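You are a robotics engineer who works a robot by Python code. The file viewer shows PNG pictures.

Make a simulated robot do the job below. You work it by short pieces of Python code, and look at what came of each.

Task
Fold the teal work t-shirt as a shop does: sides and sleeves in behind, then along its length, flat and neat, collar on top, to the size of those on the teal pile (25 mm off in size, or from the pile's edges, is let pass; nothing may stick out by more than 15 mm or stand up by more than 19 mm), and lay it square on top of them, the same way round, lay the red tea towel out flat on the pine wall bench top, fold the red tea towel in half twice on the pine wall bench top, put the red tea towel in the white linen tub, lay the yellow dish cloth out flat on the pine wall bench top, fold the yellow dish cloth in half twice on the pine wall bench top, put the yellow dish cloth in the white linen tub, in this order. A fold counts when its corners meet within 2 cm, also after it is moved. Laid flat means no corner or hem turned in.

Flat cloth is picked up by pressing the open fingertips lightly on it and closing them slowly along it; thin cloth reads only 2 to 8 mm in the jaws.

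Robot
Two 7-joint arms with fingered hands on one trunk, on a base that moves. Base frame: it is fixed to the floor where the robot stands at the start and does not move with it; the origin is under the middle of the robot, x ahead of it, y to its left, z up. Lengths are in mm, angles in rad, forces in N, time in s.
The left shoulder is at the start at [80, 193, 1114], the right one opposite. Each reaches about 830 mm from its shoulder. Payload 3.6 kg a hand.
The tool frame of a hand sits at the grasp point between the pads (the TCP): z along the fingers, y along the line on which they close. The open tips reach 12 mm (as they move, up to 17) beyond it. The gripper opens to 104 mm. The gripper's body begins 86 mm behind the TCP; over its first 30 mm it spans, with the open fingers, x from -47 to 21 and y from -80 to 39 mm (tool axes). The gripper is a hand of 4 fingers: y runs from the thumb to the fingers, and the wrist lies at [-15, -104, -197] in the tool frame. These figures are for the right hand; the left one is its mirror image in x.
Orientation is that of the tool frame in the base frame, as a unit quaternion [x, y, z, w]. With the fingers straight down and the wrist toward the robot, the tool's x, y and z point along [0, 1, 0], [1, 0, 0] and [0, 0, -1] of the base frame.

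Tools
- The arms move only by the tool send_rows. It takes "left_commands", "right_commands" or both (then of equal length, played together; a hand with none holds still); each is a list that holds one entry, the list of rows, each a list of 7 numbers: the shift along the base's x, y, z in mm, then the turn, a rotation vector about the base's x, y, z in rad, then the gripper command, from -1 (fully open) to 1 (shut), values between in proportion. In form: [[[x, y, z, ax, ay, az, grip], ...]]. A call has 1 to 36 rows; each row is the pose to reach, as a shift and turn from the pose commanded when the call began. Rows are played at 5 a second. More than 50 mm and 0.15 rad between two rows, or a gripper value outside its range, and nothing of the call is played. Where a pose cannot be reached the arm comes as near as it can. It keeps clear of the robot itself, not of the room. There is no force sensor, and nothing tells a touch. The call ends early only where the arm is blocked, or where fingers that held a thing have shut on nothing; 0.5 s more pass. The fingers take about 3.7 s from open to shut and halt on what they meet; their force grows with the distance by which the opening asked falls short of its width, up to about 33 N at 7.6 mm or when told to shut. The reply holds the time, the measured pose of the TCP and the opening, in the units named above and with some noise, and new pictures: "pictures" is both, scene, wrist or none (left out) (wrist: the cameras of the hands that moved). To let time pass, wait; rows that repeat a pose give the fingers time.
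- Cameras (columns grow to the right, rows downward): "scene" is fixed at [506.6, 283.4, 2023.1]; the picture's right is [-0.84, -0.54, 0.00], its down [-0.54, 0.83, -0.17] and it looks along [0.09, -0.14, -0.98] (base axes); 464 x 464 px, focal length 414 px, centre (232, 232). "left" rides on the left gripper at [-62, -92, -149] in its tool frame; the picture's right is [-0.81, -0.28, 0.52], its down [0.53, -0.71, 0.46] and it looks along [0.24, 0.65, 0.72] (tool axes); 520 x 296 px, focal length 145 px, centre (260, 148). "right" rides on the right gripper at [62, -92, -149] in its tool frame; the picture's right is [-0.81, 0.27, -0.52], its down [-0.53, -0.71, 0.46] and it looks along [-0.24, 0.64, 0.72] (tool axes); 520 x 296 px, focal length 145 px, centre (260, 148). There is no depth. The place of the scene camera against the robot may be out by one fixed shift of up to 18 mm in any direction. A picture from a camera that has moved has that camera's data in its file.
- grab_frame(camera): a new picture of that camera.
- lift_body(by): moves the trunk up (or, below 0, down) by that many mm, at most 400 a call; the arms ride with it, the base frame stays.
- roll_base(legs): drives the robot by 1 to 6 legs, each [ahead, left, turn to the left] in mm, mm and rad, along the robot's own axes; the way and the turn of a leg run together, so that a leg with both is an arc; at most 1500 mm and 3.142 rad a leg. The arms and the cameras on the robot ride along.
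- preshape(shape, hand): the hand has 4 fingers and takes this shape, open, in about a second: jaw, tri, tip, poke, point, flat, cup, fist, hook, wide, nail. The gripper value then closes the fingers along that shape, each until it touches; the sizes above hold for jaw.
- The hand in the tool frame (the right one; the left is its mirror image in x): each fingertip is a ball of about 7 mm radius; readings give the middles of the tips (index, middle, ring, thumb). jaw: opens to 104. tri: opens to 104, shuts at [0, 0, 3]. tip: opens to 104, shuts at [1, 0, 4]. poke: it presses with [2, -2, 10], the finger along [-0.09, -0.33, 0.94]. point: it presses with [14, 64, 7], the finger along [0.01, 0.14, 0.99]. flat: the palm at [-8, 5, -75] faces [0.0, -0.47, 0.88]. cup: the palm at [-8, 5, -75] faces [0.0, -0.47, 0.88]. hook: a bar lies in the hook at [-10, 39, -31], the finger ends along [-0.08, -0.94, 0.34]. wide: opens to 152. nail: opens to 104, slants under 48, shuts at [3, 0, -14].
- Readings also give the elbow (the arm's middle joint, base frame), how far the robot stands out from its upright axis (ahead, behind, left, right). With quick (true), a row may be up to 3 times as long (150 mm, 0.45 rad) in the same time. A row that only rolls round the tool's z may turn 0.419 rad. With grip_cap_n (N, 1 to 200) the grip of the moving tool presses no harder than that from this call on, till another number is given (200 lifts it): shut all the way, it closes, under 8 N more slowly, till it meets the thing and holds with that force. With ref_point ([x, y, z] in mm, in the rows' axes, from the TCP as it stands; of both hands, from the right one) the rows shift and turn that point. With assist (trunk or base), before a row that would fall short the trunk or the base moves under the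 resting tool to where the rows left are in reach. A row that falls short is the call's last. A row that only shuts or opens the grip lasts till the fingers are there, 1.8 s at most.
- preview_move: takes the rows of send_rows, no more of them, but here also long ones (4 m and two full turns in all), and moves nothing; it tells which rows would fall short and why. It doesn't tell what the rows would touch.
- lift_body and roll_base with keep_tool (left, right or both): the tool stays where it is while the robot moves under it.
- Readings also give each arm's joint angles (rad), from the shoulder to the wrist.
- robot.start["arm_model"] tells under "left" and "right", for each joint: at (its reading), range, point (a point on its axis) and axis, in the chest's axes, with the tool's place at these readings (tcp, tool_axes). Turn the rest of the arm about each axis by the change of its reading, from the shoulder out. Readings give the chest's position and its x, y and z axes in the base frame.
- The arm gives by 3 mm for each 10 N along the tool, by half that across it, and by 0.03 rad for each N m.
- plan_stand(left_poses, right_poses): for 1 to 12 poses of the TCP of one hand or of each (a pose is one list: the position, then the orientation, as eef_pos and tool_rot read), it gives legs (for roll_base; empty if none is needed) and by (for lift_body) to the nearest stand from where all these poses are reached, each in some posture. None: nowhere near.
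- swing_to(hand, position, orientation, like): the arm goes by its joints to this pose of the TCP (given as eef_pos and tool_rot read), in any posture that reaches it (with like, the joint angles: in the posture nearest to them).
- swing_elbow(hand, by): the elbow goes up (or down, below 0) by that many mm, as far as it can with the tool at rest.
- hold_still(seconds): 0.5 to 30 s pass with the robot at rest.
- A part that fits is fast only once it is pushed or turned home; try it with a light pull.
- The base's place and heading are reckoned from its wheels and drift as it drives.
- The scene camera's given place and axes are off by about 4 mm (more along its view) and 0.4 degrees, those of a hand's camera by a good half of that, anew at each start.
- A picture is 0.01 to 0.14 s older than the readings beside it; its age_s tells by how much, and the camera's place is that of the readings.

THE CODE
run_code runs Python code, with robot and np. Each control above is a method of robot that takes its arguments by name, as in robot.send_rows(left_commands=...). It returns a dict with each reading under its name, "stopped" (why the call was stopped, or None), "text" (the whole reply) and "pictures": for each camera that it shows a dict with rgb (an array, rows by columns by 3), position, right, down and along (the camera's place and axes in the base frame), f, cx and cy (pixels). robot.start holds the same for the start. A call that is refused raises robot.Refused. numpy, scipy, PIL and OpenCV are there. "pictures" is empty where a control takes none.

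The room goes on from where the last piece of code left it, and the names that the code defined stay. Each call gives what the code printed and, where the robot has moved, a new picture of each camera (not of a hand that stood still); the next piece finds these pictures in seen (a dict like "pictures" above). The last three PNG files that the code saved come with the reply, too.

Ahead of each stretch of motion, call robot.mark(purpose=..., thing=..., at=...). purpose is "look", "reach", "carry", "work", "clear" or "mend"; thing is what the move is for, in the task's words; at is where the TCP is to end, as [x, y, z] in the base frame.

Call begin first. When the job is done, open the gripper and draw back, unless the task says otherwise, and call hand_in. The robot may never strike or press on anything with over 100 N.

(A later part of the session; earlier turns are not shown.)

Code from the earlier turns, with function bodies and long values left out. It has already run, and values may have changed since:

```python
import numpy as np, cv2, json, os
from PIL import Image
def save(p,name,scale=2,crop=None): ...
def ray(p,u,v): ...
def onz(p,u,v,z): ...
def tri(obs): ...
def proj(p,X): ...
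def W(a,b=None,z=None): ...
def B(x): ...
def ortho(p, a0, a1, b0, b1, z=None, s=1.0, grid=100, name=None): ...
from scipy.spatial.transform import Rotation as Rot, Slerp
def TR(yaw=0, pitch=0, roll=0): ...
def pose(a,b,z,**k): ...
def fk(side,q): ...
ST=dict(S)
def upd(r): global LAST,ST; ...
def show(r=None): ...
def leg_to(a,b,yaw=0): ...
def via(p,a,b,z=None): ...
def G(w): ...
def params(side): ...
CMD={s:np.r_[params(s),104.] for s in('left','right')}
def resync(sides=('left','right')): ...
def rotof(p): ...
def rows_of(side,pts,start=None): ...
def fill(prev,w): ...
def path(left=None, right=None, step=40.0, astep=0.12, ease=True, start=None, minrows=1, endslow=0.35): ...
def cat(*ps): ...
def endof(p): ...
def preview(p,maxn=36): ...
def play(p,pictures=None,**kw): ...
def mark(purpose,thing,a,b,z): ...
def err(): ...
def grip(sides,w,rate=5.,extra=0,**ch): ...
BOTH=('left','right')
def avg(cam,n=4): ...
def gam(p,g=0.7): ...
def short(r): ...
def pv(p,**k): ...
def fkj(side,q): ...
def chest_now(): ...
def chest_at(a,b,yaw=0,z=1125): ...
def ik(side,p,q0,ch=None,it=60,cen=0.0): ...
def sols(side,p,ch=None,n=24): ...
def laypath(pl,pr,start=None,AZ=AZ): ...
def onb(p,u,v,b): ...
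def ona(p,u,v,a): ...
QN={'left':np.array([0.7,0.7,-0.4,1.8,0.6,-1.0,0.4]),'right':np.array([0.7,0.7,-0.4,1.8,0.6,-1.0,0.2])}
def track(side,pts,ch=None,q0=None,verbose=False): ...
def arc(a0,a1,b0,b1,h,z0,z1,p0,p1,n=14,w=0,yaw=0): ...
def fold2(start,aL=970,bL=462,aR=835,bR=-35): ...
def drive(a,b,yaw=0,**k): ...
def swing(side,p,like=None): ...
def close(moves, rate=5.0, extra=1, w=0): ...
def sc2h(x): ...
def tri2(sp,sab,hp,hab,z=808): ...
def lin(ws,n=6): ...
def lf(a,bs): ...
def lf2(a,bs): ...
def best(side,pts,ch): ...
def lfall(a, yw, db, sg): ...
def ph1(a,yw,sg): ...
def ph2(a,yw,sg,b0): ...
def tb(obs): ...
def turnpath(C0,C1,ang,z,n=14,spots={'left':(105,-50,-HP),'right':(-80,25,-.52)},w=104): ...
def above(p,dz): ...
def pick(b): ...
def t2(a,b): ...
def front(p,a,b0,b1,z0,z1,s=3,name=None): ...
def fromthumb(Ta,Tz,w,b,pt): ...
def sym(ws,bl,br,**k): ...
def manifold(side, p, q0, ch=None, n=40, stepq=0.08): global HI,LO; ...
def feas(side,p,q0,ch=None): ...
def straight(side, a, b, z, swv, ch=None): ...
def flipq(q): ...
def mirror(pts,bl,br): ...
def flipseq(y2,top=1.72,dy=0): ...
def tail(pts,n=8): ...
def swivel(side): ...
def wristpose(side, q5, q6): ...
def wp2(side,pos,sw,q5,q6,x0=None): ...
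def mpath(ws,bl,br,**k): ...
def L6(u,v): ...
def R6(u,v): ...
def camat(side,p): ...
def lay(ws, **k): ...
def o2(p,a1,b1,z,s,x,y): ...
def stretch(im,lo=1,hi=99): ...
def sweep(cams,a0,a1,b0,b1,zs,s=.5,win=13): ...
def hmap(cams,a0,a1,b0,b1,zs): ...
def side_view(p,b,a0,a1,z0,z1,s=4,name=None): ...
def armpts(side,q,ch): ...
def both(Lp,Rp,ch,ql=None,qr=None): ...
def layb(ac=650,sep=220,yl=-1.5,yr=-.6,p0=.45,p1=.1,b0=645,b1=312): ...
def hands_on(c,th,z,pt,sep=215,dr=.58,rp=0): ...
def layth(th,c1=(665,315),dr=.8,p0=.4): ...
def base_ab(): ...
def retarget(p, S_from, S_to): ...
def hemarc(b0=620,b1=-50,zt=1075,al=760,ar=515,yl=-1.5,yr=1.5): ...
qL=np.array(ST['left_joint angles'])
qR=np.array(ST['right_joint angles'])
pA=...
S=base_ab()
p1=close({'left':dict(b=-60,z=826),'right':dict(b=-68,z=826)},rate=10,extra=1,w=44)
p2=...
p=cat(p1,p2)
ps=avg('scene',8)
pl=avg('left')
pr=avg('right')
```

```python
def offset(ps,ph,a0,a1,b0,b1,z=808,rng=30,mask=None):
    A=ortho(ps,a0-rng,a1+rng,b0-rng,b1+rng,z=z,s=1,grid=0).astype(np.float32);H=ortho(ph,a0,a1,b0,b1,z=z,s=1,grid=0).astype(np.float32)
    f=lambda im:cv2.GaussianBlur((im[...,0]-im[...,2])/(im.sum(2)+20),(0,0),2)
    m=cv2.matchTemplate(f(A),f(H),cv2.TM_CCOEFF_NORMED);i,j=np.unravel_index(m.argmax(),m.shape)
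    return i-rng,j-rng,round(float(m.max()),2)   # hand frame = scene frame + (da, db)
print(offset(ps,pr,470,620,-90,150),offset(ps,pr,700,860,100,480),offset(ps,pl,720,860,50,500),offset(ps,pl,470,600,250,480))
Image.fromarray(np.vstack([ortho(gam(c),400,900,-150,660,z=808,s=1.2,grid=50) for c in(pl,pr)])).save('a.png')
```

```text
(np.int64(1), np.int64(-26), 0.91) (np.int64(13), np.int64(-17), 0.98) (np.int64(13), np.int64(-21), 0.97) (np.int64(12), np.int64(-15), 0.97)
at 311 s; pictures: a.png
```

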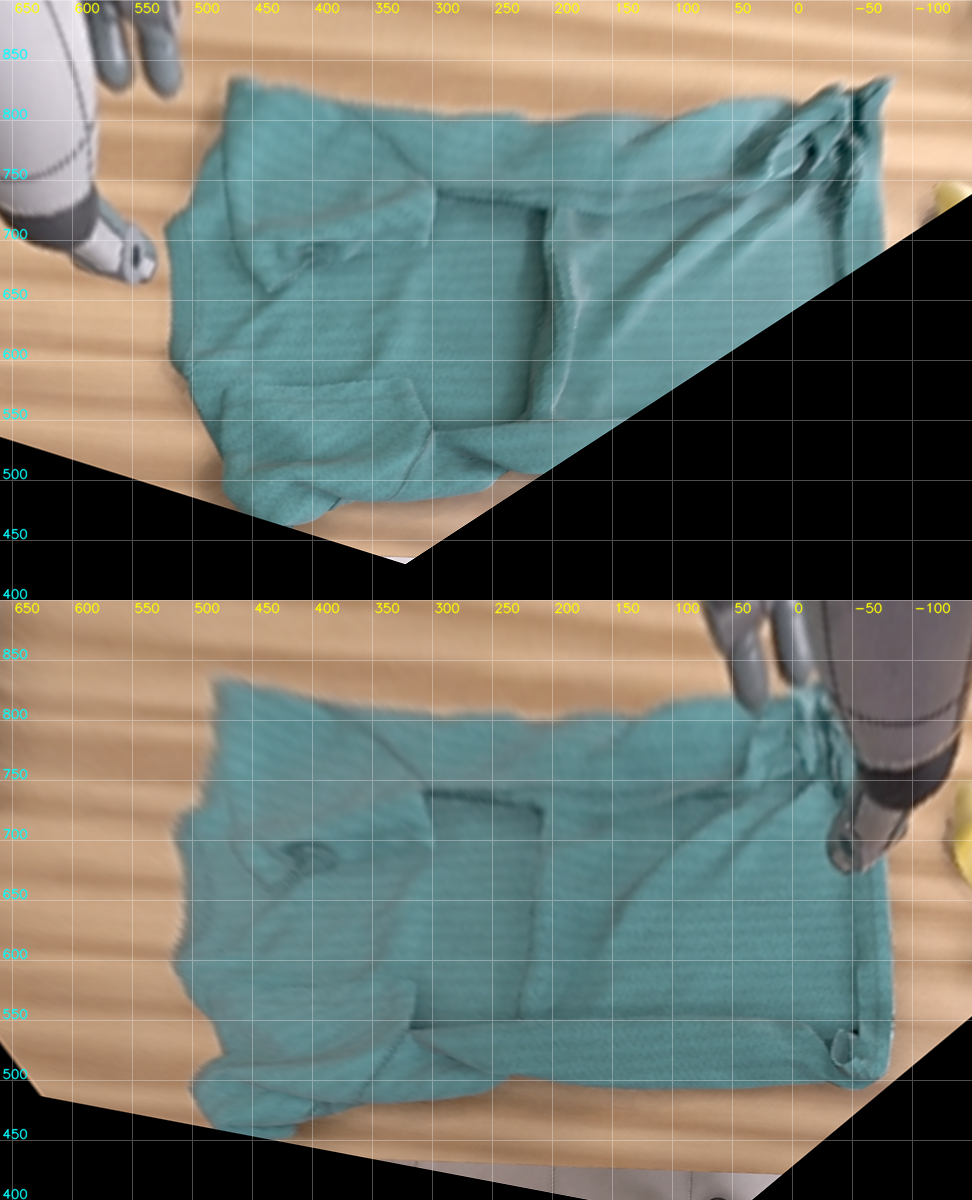

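```python
from scipy.optimize import minimize
DR=np.zeros(3)   # odom = Rz(DR[0]) true + DR[1:]
def Rd(): return Rot.from_euler('z',DR[0])
def o2t(x): return Rd().inv().apply(np.array(x,float)-np.r_[DR[1:],0])
def t2o(x): return Rd().apply(np.array(x,float))+np.r_[DR[1:],0]
RAW={k:v for k,v in ST.items()}
def upd(r=None):
    global LAST
    if r is not None:
        LAST=r
        for k,v in r.items():
            if k not in('pictures','text'): RAW[k]=v
    ST.update(RAW)
    for k in('left_eef_pos','right_eef_pos','left_elbow','right_elbow','chest position'): ST[k]=o2t(RAW[k])
    for s in BOTH: ST[s+'_tool_rot']=(Rd().inv()*Rot.from_quat(RAW[s+'_tool_rot'])).as_quat()
    ST['chest axes']=Rd().inv().apply(np.array(RAW['chest axes'],float))
    x,y,h=RAW['robot x, y, heading'];ST['robot x, y, heading']=[*o2t([x,y,0])[:2],h-DR[0]]
    return r
def fixcam(p):
    q=dict(p);raw=p.get('raw') or {k:np.array(p[k],float) for k in('position','right','down','along')};q['raw']=raw
    q['position']=o2t(raw['position'])
    for k in('right','down','along'):q[k]=Rd().inv().apply(raw[k])
    return q
def avg(cam,n=4):
    ps=[robot.grab_frame(camera=cam)['pictures'][cam] for _ in range(n)]
    p=dict(ps[-1]);p['rgb']=np.mean([q['rgb'].astype(float) for q in ps],0).round().astype(np.uint8)
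    return p if cam=='scene' else fixcam(p)
def rows_of(side,pts,start=None):
    c=CMD[side] if start is None else start
    p0=W(c[:3]);r0=rotof(c);R_=Rd()
    return [[float(v) for v in (*R_.apply(W(p[:3])-p0),*R_.apply((rotof(p)*r0.inv()).as_rotvec()),G(p[6]))] for p in pts]
def mark(purpose,thing,a,b,z): robot.mark(purpose=purpose,thing=thing,at=[round(float(v),1) for v in t2o(W(a,b,z))])
def swing(side,p,like=None):
    if like is None: like=ik(side,np.array(p,float),QN[side],cen=.25)[0]
    r=upd(robot.swing_to(hand=side,position=[float(v) for v in t2o(W(p[:3]))],orientation=[float(v) for v in (Rd()*rotof(p)).as_quat()],like=[float(v) for v in like]))
    CMD[side][:6]=p[:6]
    if r['stopped']:print('STOPPED',r['stopped']);resync([side])
    return r
def setdrift(new):
    # keep the commanded poses the same in the robot's own frame
    global DR
    old={s:t2o(W(CMD[s][:3])) for s in BOTH};dth=new[0]-DR[0];DR=np.array(new,float)
    for s in BOTH: CMD[s][:3]=B(o2t(old[s]));CMD[s][3]-=dth
    upd()
def drift_from(dth,da,db,at):
    # a point 'at' (bench a,b, true) is now reckoned at +(da,db), turned by dth
    X=W(at[0],at[1],0);Y=t2o(W(at[0]+da,at[1]+db,0));th=DR[0]+dth
    return np.r_[th,(Y-Rot.from_euler('z',th).apply(X))[:2]]
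def feat(im):
    im=im.astype(np.float32);s=im.sum(2)+20
    c=cv2.GaussianBlur((im[...,0]-im[...,2])/s,(0,0),1.2);g=np.log(s);g=cv2.GaussianBlur(g,(0,0),1.5)-cv2.GaussianBlur(g,(0,0),12)
    return c,g
def robotmask(im):
    im=im.astype(np.float32);r_,g,b=im[...,0],im[...,1],im[...,2]
    wood=(r_>g*1.08)&(g>b*1.08);teal=(g>r_*1.2)&(b>r_*1.15)&(g>b*.9);red=(r_>g*1.5);yel=(g>b*1.5)
    return ~(wood|teal|red|yel)
def calib(ps,cams,a0=440,a1=1000,b0=-300,b1=520,z=803,rad=420):
    s=.5;A=ortho(ps,a0,a1,b0,b1,z=z,s=s,grid=0);fa=feat(A);ma=~cv2.dilate(robotmask(A).astype(np.uint8),np.ones((9,9))).astype(bool)
    aa=a1-(np.arange(A.shape[0])+.5)/s;bb=b1-(np.arange(A.shape[1])+.5)/s;Bb,Aa=np.meshgrid(bb,aa);ca,cb=(a0+a1)/2,(b0+b1)/2
    Hs=[]
    for c in cams:
        H=ortho(c,a0,a1,b0,b1,z=z,s=s,grid=0);pc=B(c['position']);m=~cv2.dilate(robotmask(H).astype(np.uint8),np.ones((9,9))).astype(bool)&(np.hypot(Aa-pc[0],Bb-pc[1])<rad)
        Hs.append((*feat(H),m.astype(np.float32)))
    def sc(x):
        th=x[0]/500;A2=ca+x[1]+(Aa-ca)*np.cos(th)-(Bb-cb)*np.sin(th);B2=cb+x[2]+(Aa-ca)*np.sin(th)+(Bb-cb)*np.cos(th)
        u=((b1-B2)*s-.5).astype(np.float32);v=((a1-A2)*s-.5).astype(np.float32);t=0;n=0
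        for c,g,m in Hs:
            mm=(cv2.remap(m,u,v,1)>.99)&ma
            if mm.sum()<300:continue
            for f,h in zip(fa,(c,g)): t+=np.corrcoef(f[mm],cv2.remap(h,u,v,1)[mm])[0,1];n+=1
        return -t/max(n,1)
    best_=min((minimize(sc,x0,method='Nelder-Mead',options=dict(xatol=.2,fatol=1e-4,initial_simplex=np.array(x0)+np.vstack([np.zeros(3),6*np.eye(3)]))) for x0 in([0,0,0],[-12,8,-12],[8,-8,8])),key=lambda o:o.fun)
    x=best_.x;print('drift',np.round([x[0]/500,x[1],x[2]],3),'fit',round(-best_.fun,3));return drift_from(x[0]/500,x[1],x[2],(ca,cb))
pl,pr=fixcam(pl),fixcam(pr)
setdrift(calib(ps,[pl,pr]));pl,pr=fixcam(pl),fixcam(pr);calib(ps,[pl]);calib(ps,[pr]);show();print(CMD,DR)
Image.fromarray(np.vstack([ortho(gam(c),400,900,-150,660,z=808,s=1.2,grid=50) for c in(pl,ps)])).save('a.png')
```

```text
drift [ -0.    8.  -23.5] fit 0.725
drift [ 0.  -0.1 -1. ] fit 0.81
drift [-0.  -0.2  3. ] fit 0.66
left abz [ 581.5  489.6 1009.6] w 40.6 y [0.99, -0.08, 0.15] z [0.15, -0.01, -0.99] q [2.6, 1.8, -1.71, 2.38, 1.32, -1.2, 0.58] elb [ 214.4  656.1 1098. ]
right abz [ 584.6    9.6 1000.1] w 42.9 y [0.86, 0.49, 0.15] z [0.13, 0.07, -0.99] q [1.49, 1.03, -0.59, 2.47, 1.18, -1.46, 0.66] elb [ 381.4 -302.6 1038. ]
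base ab [159.7 157.3] head -0.029 chest [ 220.6  153.  1132. ] travel [-354.0, 182.0] t 310.6 stopped None
{'left': array([ 581.8,  489.9, 1010. ,   -0.1,    0.1,   -0. ,   44. ]), 'right': array([ 584.6,    9.8, 1000. ,    0.5,    0.2,   -0. ,   44. ])} [-0.   6.5 -2.1]
at 311 s; pictures: a.png
```

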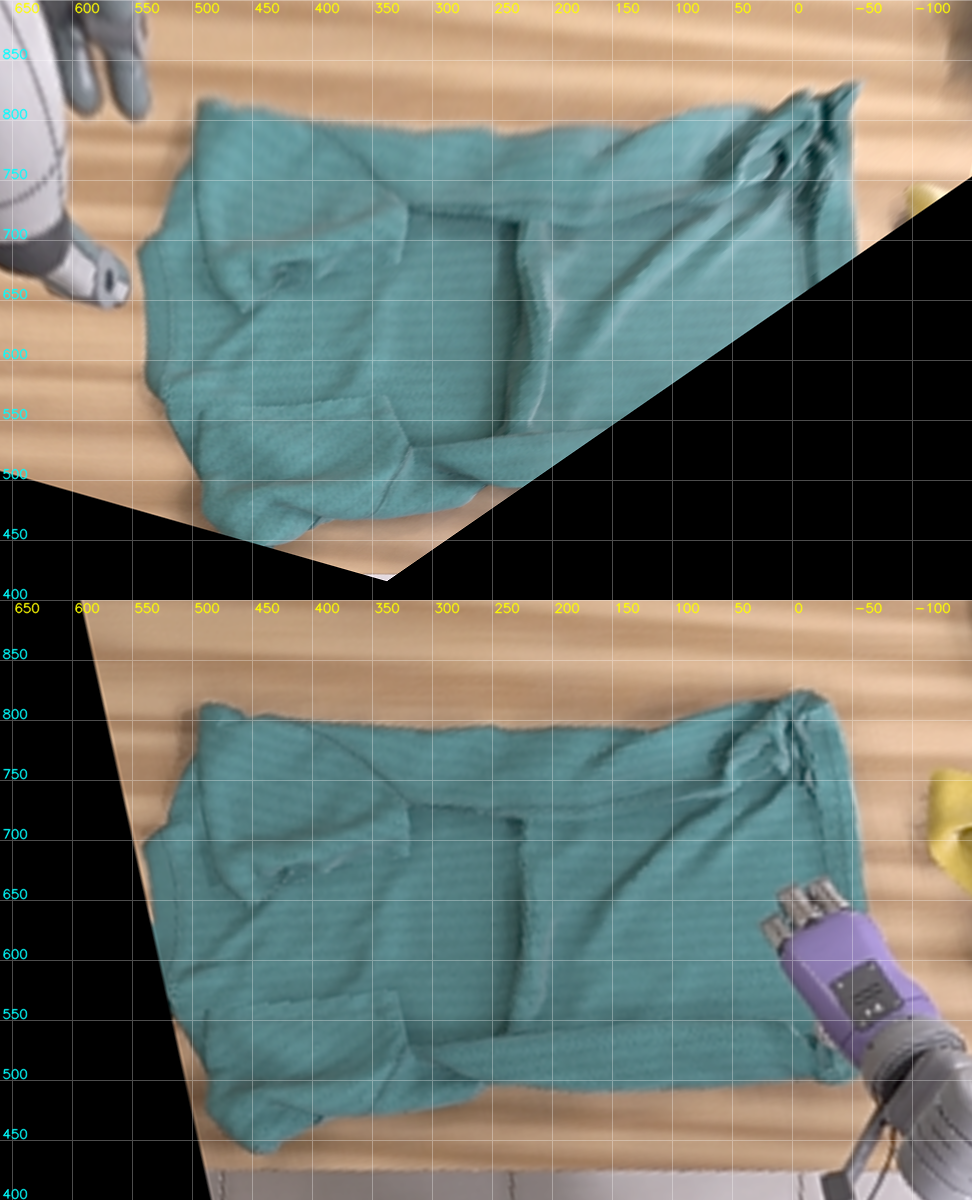

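```python
mark('mend','teal work t-shirt',777,462,815)
r=drive(50,265,0);show()
ps=avg('scene');pl=avg('left');pr=avg('right');setdrift(calib(ps,[pl,pr]))
p1=path(left=[dict(a=740,b=470,z=900,yaw=0,pitch=.05,roll=0,w=28),dict(a=776,b=462,z=840,pitch=.015),dict(z=815)],right=[dict(a=735,b=80,z=900,yaw=0,pitch=.05,roll=0,w=28),dict(a=772,b=80,z=840,pitch=.015),dict(z=813.5)],step=34)
print(pv(p1));r=play(p1);err()
p=close({'left':dict(a=763),'right':dict(a=759)},rate=5,extra=2,w=0)
r=play(p,grip_cap_n=16);err()
p=path(left=[dict(a=735,z=880,pitch=.1)],right=[dict(a=731,z=880,pitch=.1)],step=20);r=play(p);err()
pl=avg('left');pr=avg('right');save(gam(pl),'l.png',2);save(gam(pr),'r.png',2)
```

```text
left abz [ 460.5  608.8 1009.8] w 40.6 y [0.99, -0.05, 0.15] z [0.15, -0.01, -0.99] q [2.6, 1.8, -1.71, 2.38, 1.32, -1.2, 0.58] elb [  90.8  766.7 1099. ]
right abz [ 475.2  129.1 1000.3] w 42.9 y [0.84, 0.52, 0.15] z [0.13, 0.07, -0.99] q [1.49, 1.03, -0.59, 2.47, 1.18, -1.46, 0.66] elb [ 280.3 -188.1 1038. ]
base ab [ 48.6 262.4] head -0.001 chest [ 107.9  263.8 1132. ] travel [-354.0, 182.0] t 312.5 stopped None
drift [ 0.   5.6 -0.2] fit 0.708
15 rows: every row is in reach
left cmd [776. 462. 815.] [0.0, 0.02, 0.0] err [ 0.1 -0.1  1.4] [0.001, 0.005, -0.001] w 29.9 tips [[-5.6, 21.5, 4.3], [11.5, 21.9, 2.3], [28.8, 22.2, 1.0], [0.3, -21.5, 2.4]]
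right cmd [772.   80.  813.5] [0.0, 0.02, 0.0] err [0.  0.3 2.2] [0.002, 0.003, -0.002] w 26.8 tips [[5.8, 22.1, 4.1], [-10.7, 21.2, 4.0], [-27.7, 22.0, 0.1], [-1.1, -22.1, 3.2]]
left cmd [763. 462. 815.] [0.0, 0.02, 0.0] err [-0.2 -0.2  1. ] [0.001, 0.005, -0.001] w 10.1 tips [[-5.4, 9.6, 2.2], [11.8, 10.9, 3.0], [28.3, 7.3, 0.8], [-2.1, -5.4, 0.6]]
right cmd [759.   80.  813.5] [0.0, 0.02, 0.0] err [ 0.3 -0.6  1.1] [0.001, 0.003, -0.002] w 10.4 tips [[5.2, 12.2, 4.4], [-10.5, 10.9, 2.5], [-28.3, 8.3, 1.0], [0.6, -7.5, 1.4]]
left cmd [735. 462. 880.] [0.0, 0.1, 0.0] err [-0.2 -0.3  0.4] [0.002, -0.007, -0.0] w 7.0 tips [[-5.8, 9.7, 3.4], [10.9, 8.6, 3.5], [28.3, 5.2, 0.2], [-2.2, -5.0, 1.2]]
right cmd [731.  80. 880.] [0.0, 0.1, 0.0] err [-0.2 -0.3 -0.4] [-0.0, -0.005, 0.001] w 9.6 tips [[5.7, 10.7, 3.2], [-10.5, 10.9, 2.5], [-28.0, 7.4, 0.0], [0.6, -7.5, 1.4]]
at 320 s; pictures: scene, right, left, l.png, r.png
```

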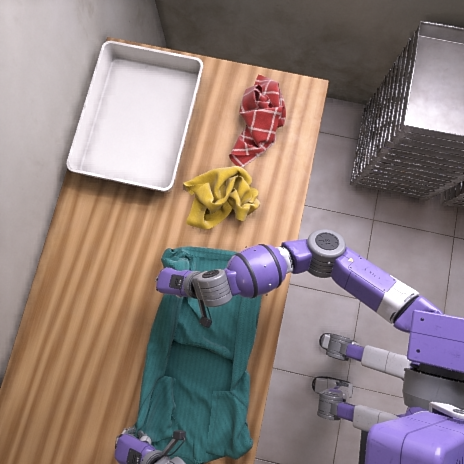

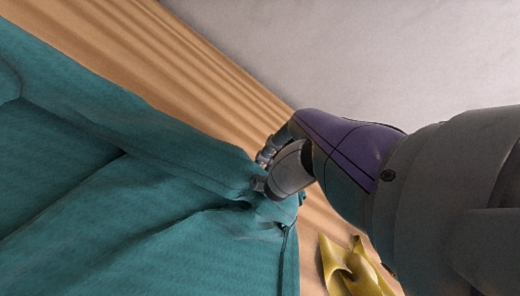

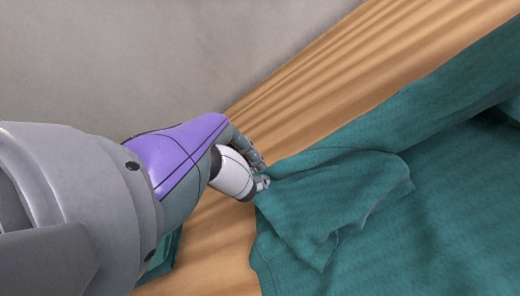

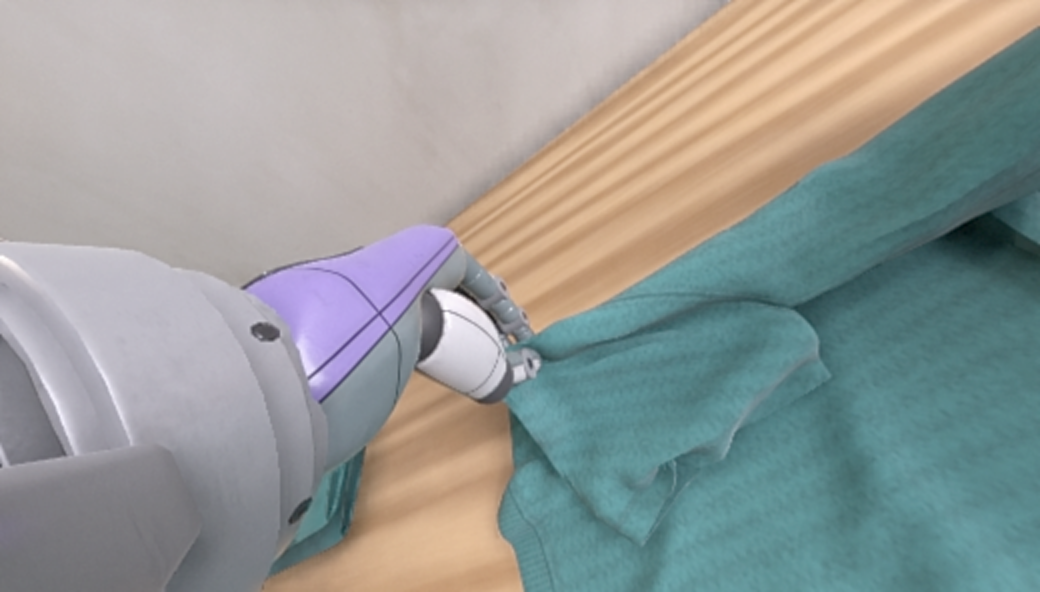

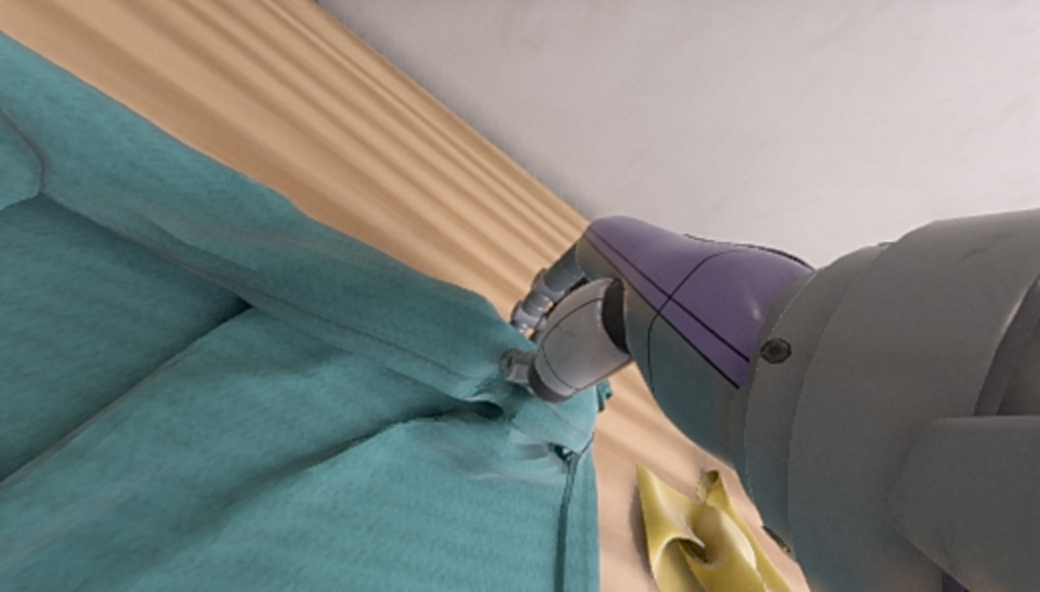

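```python
p=path(left=[dict(a=650,b=490,z=1030,pitch=.3),dict(a=565,b=505,z=1190,pitch=.5)],right=[dict(a=648,b=100,z=1030,pitch=.3),dict(a=565,b=110,z=1190,pitch=.5)],step=34);print(pv(p))
mark('mend','teal work t-shirt',390,505,1190)
r=play(p);S=base_ab();r=drive(S[0]-180,S[1]+15,0);show()
ps=avg('scene');pl=avg('left');pr=avg('right');save(gam(pl),'l.png',2);save(gam(pr),'r.png',2);save(gam(ps),'s.png',4,crop=(150,220,400,464))
```

```text
13 rows: every row is in reach
left abz [ 385.1  518.9 1190.1] w 7.0 y [0.88, 0.0, 0.48] z [0.48, 0.0, -0.88] q [2.66, 1.22, -1.46, 2.18, 1.13, -1.33, 1.01] elb [  55.4  753.6 1194. ]
right abz [ 385.4  124.7 1190.1] w 5.7 y [0.88, 0.0, 0.48] z [0.48, 0.0, -0.88] q [2.09, 0.77, -0.77, 2.21, 0.86, -1.82, 1.0] elb [ 177.9 -118.  1135. ]
base ab [-140.   278.9] head -0.001 chest [ -77.5  278.4 1132.3] travel [-355.0, 182.0] t 325.8 stopped None
at 326 s; pictures: scene, right, left, l.png, r.png, s.png
```

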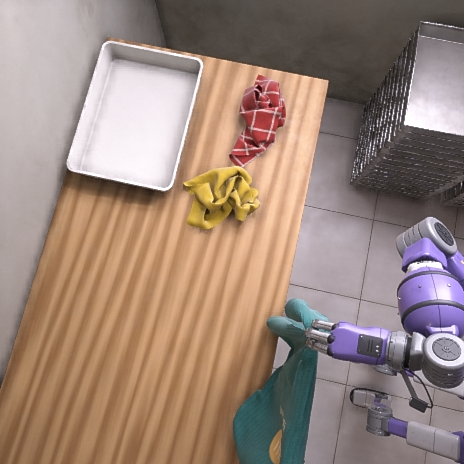

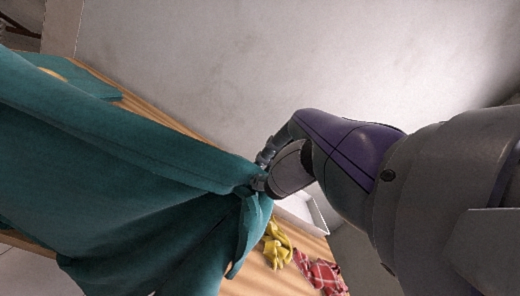

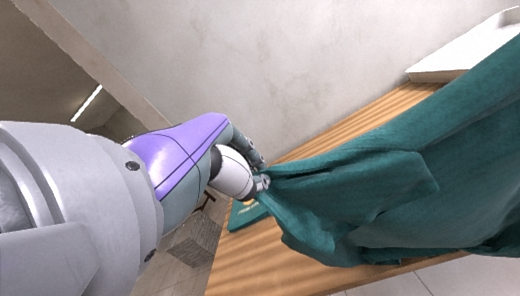

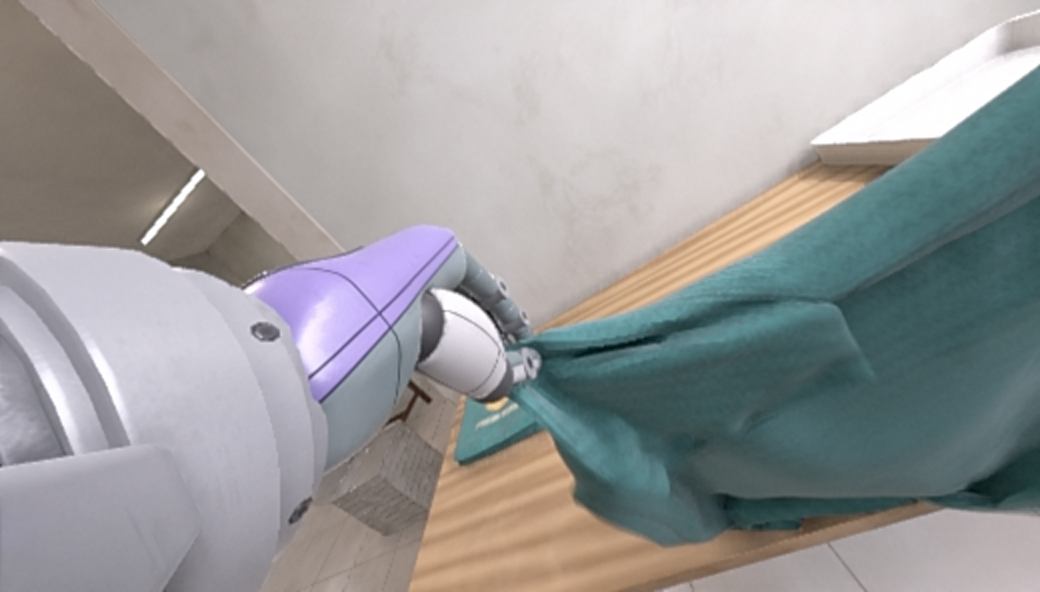

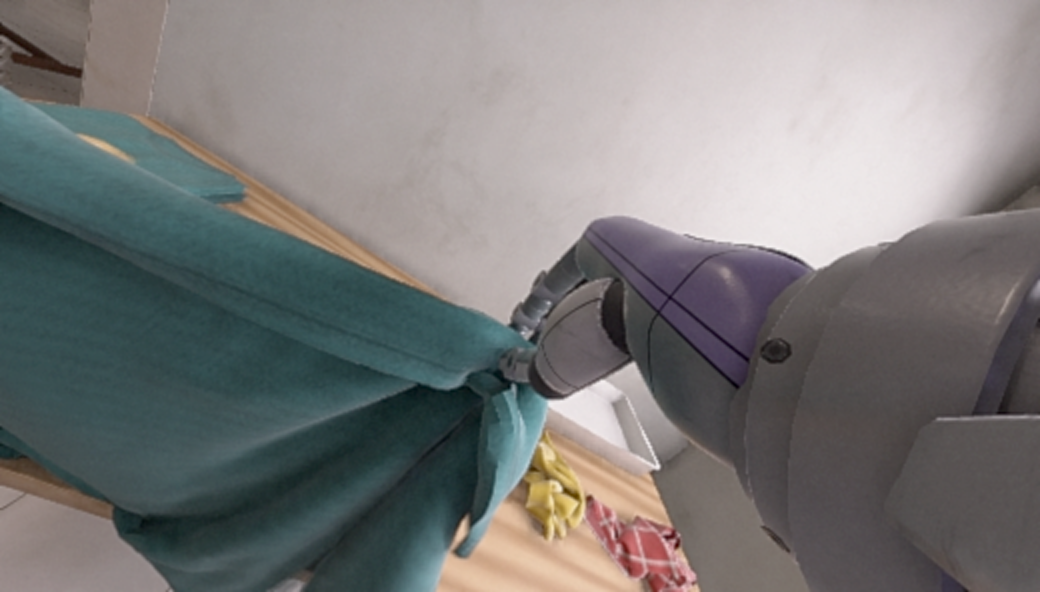

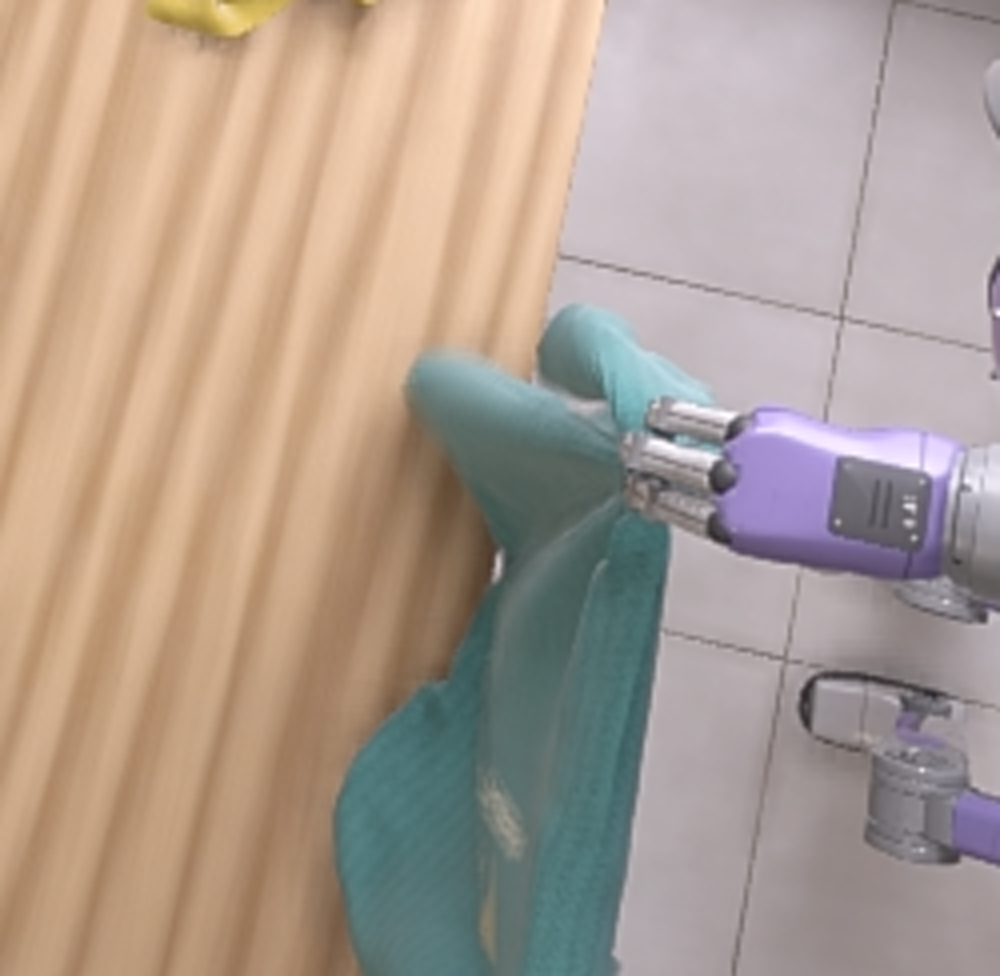

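```python
mark('mend','teal work t-shirt',270,430,1190)
S=base_ab();r=drive(S[0]-110,S[1]-90,0);show()
ps=avg('scene');pl=avg('left');pr=avg('right');save(gam(pl),'l.png',2);save(gam(pr),'r.png',2);save(gam(ps),'s.png',4,crop=(200,220,440,464))
```

```text
left abz [ 274.2  427.6 1190. ] w 7.0 y [0.88, -0.0, 0.48] z [0.48, 0.0, -0.88] q [2.66, 1.22, -1.46, 2.18, 1.13, -1.33, 1.01] elb [ -56.5  663.3 1194. ]
right abz [ 273.8   33.6 1189.8] w 5.7 y [0.88, 0.0, 0.48] z [0.48, 0.0, -0.88] q [2.09, 0.77, -0.77, 2.21, 0.86, -1.82, 1.0] elb [  66.1 -208.3 1135. ]
base ab [-247.5  187. ] head -0.004 chest [-188.8  188.  1132.3] travel [-355.0, 182.0] t 328.1 stopped None
at 329 s; pictures: scene, right, left, l.png, r.png, s.png
```

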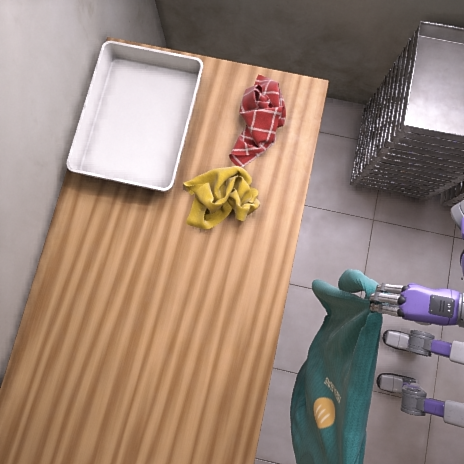

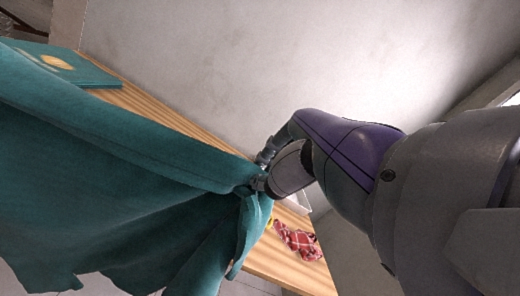

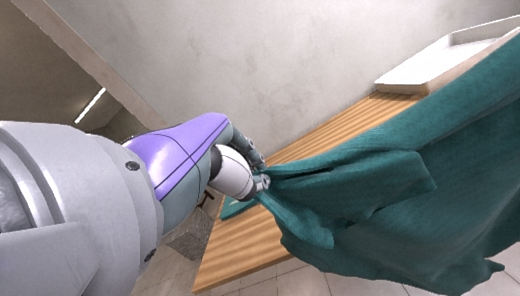

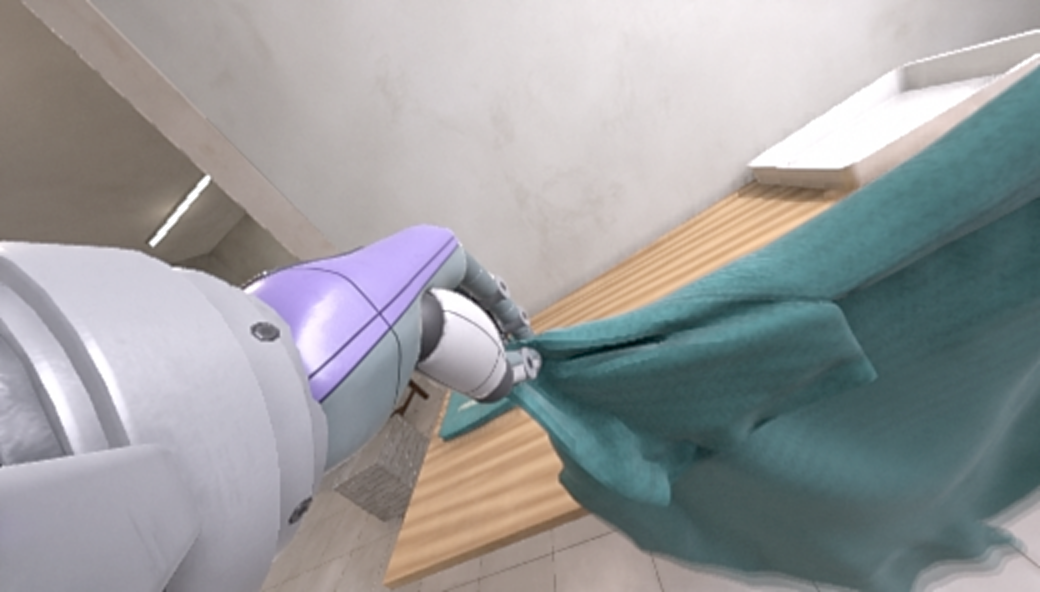

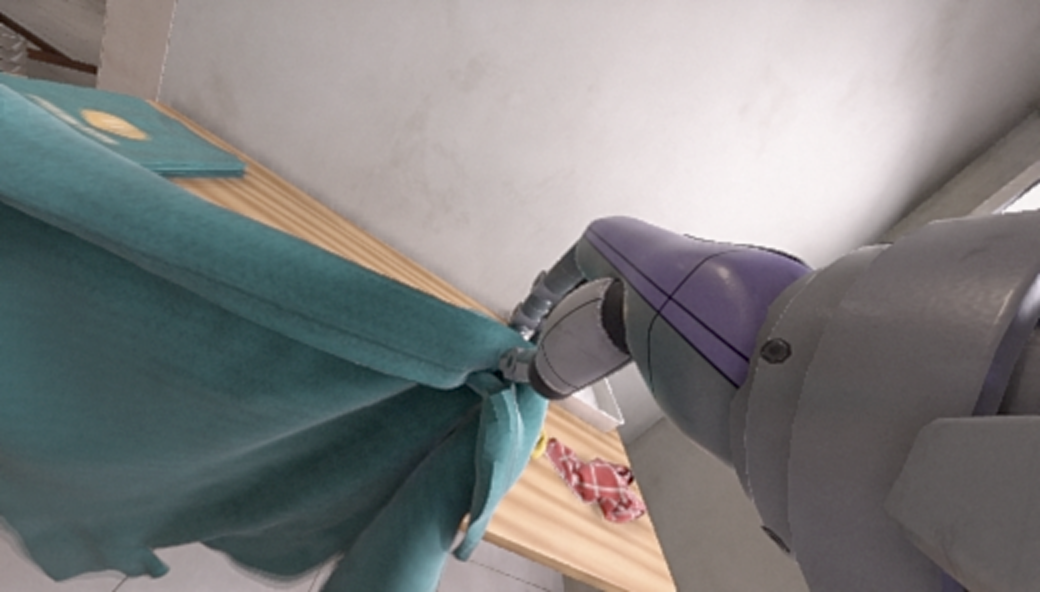

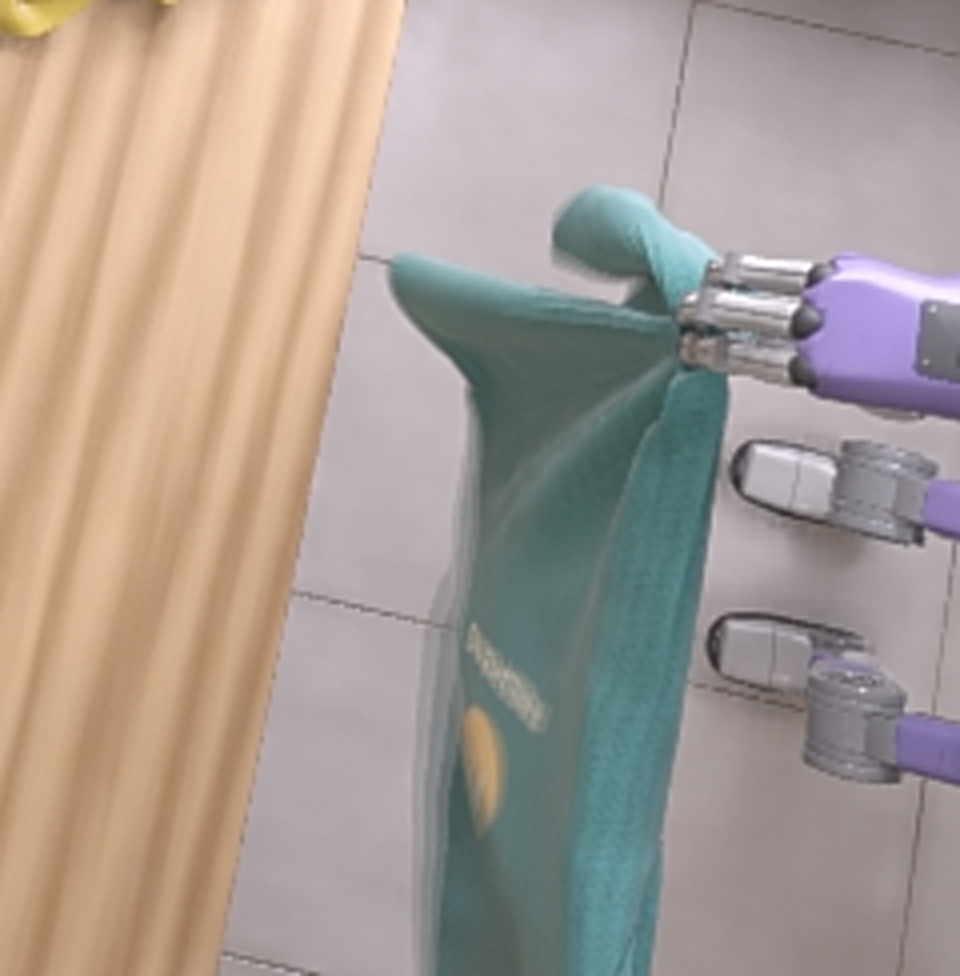

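```python
p=path(left=[dict(a=380,b=430,z=1000,pitch=.35),dict(a=490,b=432,z=885,pitch=.25)],right=[dict(a=380,b=34,z=1000,pitch=.35),dict(a=490,b=34,z=885,pitch=.25)],step=34);print(pv(p))
mark('mend','teal work t-shirt',880,530,828)
r=play(p);S=base_ab();r=drive(90,S[1]+95,0);show()
p=path(left=[dict(a=CMD['left'][0]+50,z=828,pitch=.3)],right=[dict(a=CMD['right'][0]+50,z=828,pitch=.3)],step=20);print(pv(p));r=play(p);show()
ps=avg('scene');pl=avg('left');pr=avg('right');ortho(gam(ps),380,1000,-150,660,z=806,s=1.6,grid=50,name='s.png');save(gam(pl),'l.png',2);save(gam(pr),'r.png',2)
```

```text
13 rows: every row is in reach
left abz [821.2 528.8 884.8] w 7.0 y [0.97, 0.0, 0.25] z [0.25, 0.0, -0.97] q [2.06, 0.72, -1.73, 1.25, 0.9, -0.68, 0.93] elb [ 412.2  662.3 1105. ]
right abz [821.7 131.2 884.8] w 5.5 y [0.97, 0.0, 0.25] z [0.25, -0.0, -0.97] q [1.68, 0.49, -1.04, 1.27, 0.53, -1.02, 0.75] elb [ 424.4  -33.3 1016. ]
base ab [ 79.4 287.5] head 0.003 chest [ 142.4  284.9 1133.7] travel [-356.0, 180.0] t 337.8 stopped None
6 rows: every row is in reach
left abz [870.4 529.3 827.7] w 7.0 y [0.95, -0.0, 0.3] z [0.3, 0.0, -0.95] q [1.92, 0.51, -1.71, 0.83, 0.96, -0.45, 0.79] elb [ 440.5  603.8 1065. ]
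right abz [871.1 131.4 828.6] w 5.5 y [0.96, 0.0, 0.29] z [0.29, -0.0, -0.96] q [1.68, 0.31, -1.05, 0.84, 0.5, -0.72, 0.66] elb [ 441.3   21.2 1007. ]
base ab [ 79.8 287.6] head 0.003 chest [ 142.3  285.  1133.7] travel [-356.0, 180.0] t 340.0 stopped None
at 340 s; pictures: scene, right, left, s.png, l.png, r.png
```

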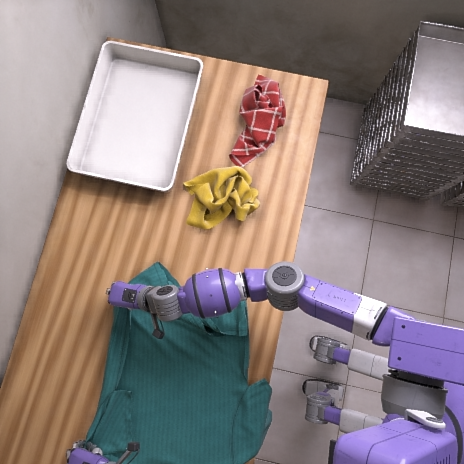

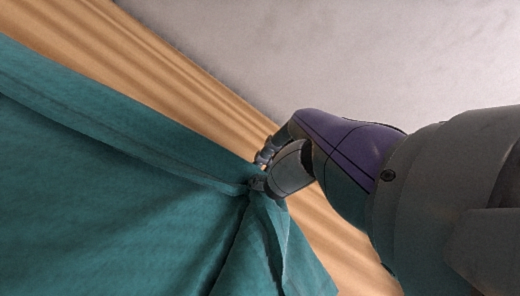

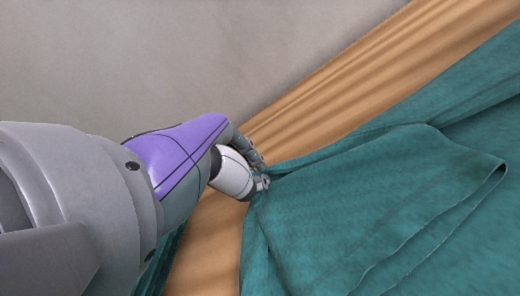

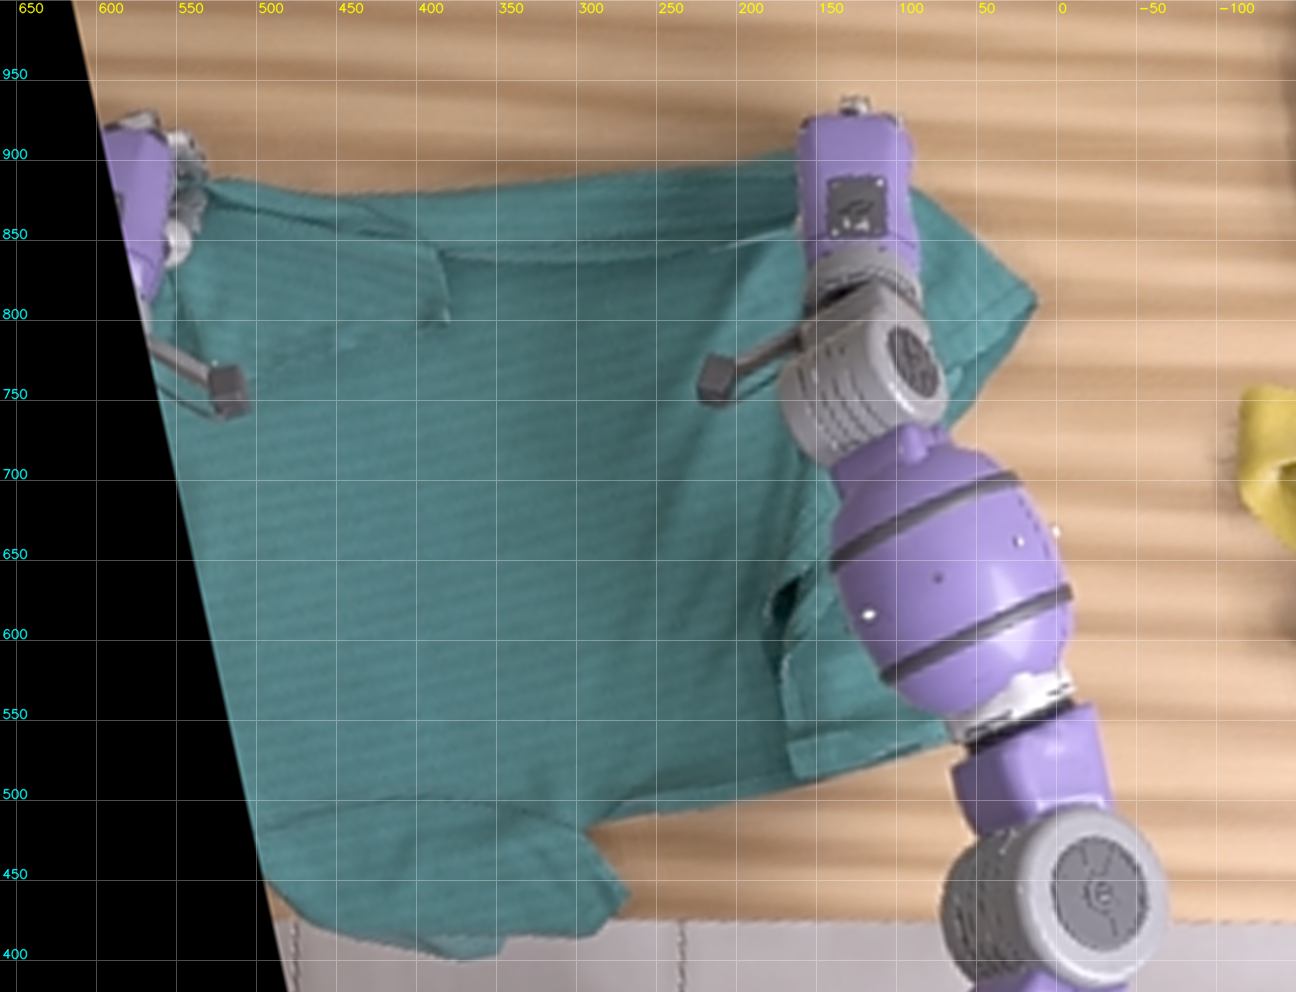

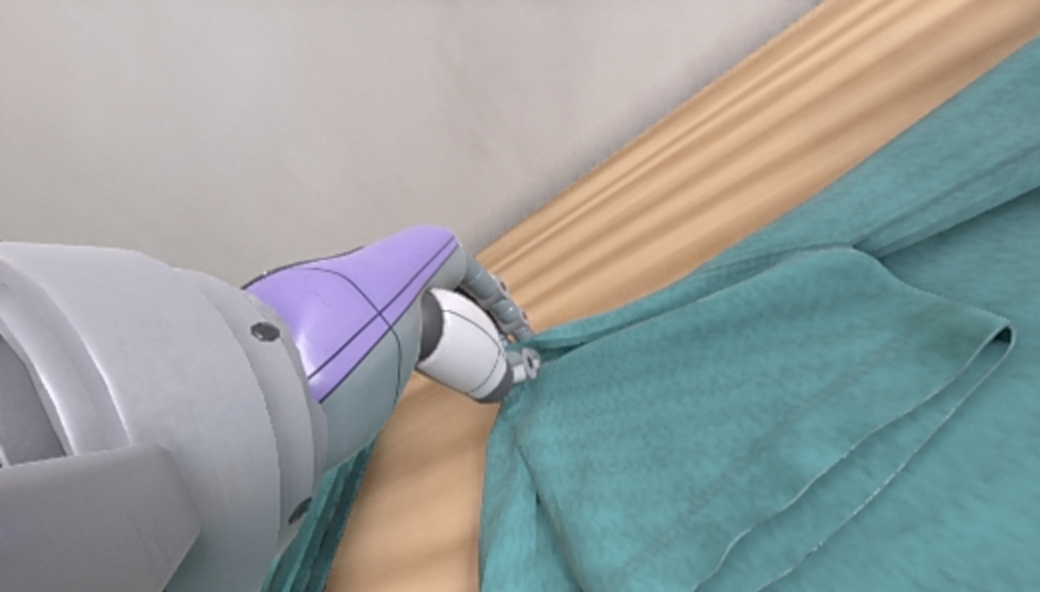

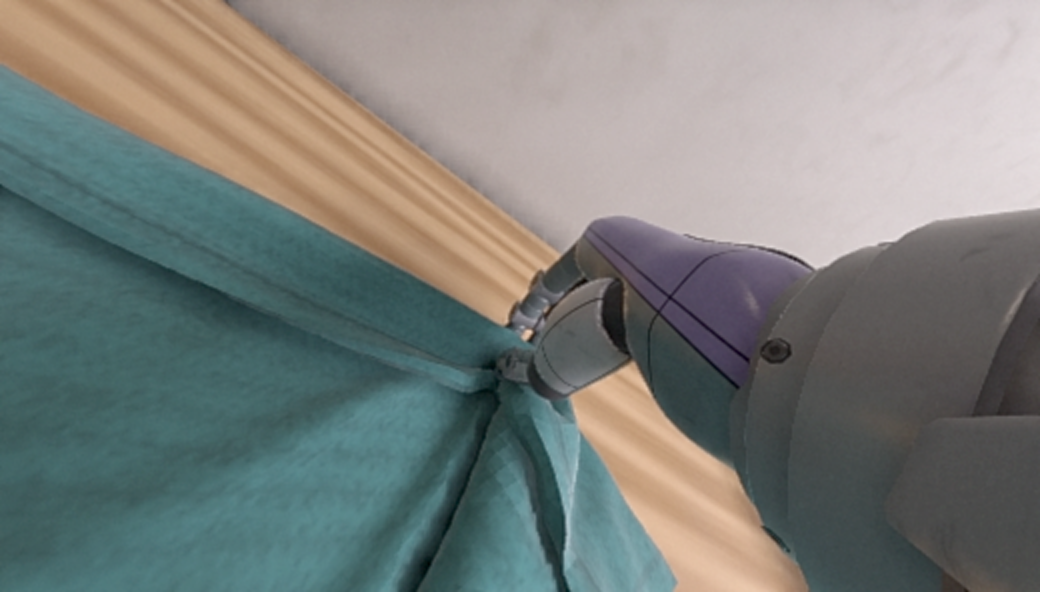

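```python
import inspect
show()
ps=avg('scene',4)
save(ps,'s.png',2)
ortho(ps,380,1180,-200,660,803,1.2,50,'o.png')
```

```text
left abz [870.4 529.3 827.7] w 7.0 y [0.95, -0.0, 0.3] z [0.3, 0.0, -0.95] q [1.92, 0.51, -1.71, 0.83, 0.96, -0.45, 0.79] elb [ 440.5  603.8 1065. ]
right abz [871.1 131.4 828.6] w 5.5 y [0.96, 0.0, 0.29] z [0.29, -0.0, -0.96] q [1.68, 0.31, -1.05, 0.84, 0.5, -0.72, 0.66] elb [ 441.3   21.2 1007. ]
base ab [ 79.8 287.6] head 0.003 chest [ 142.3  285.  1133.7] travel [-356.0, 180.0] t 340.0 stopped None
at 340 s; pictures: s.png, o.png
```

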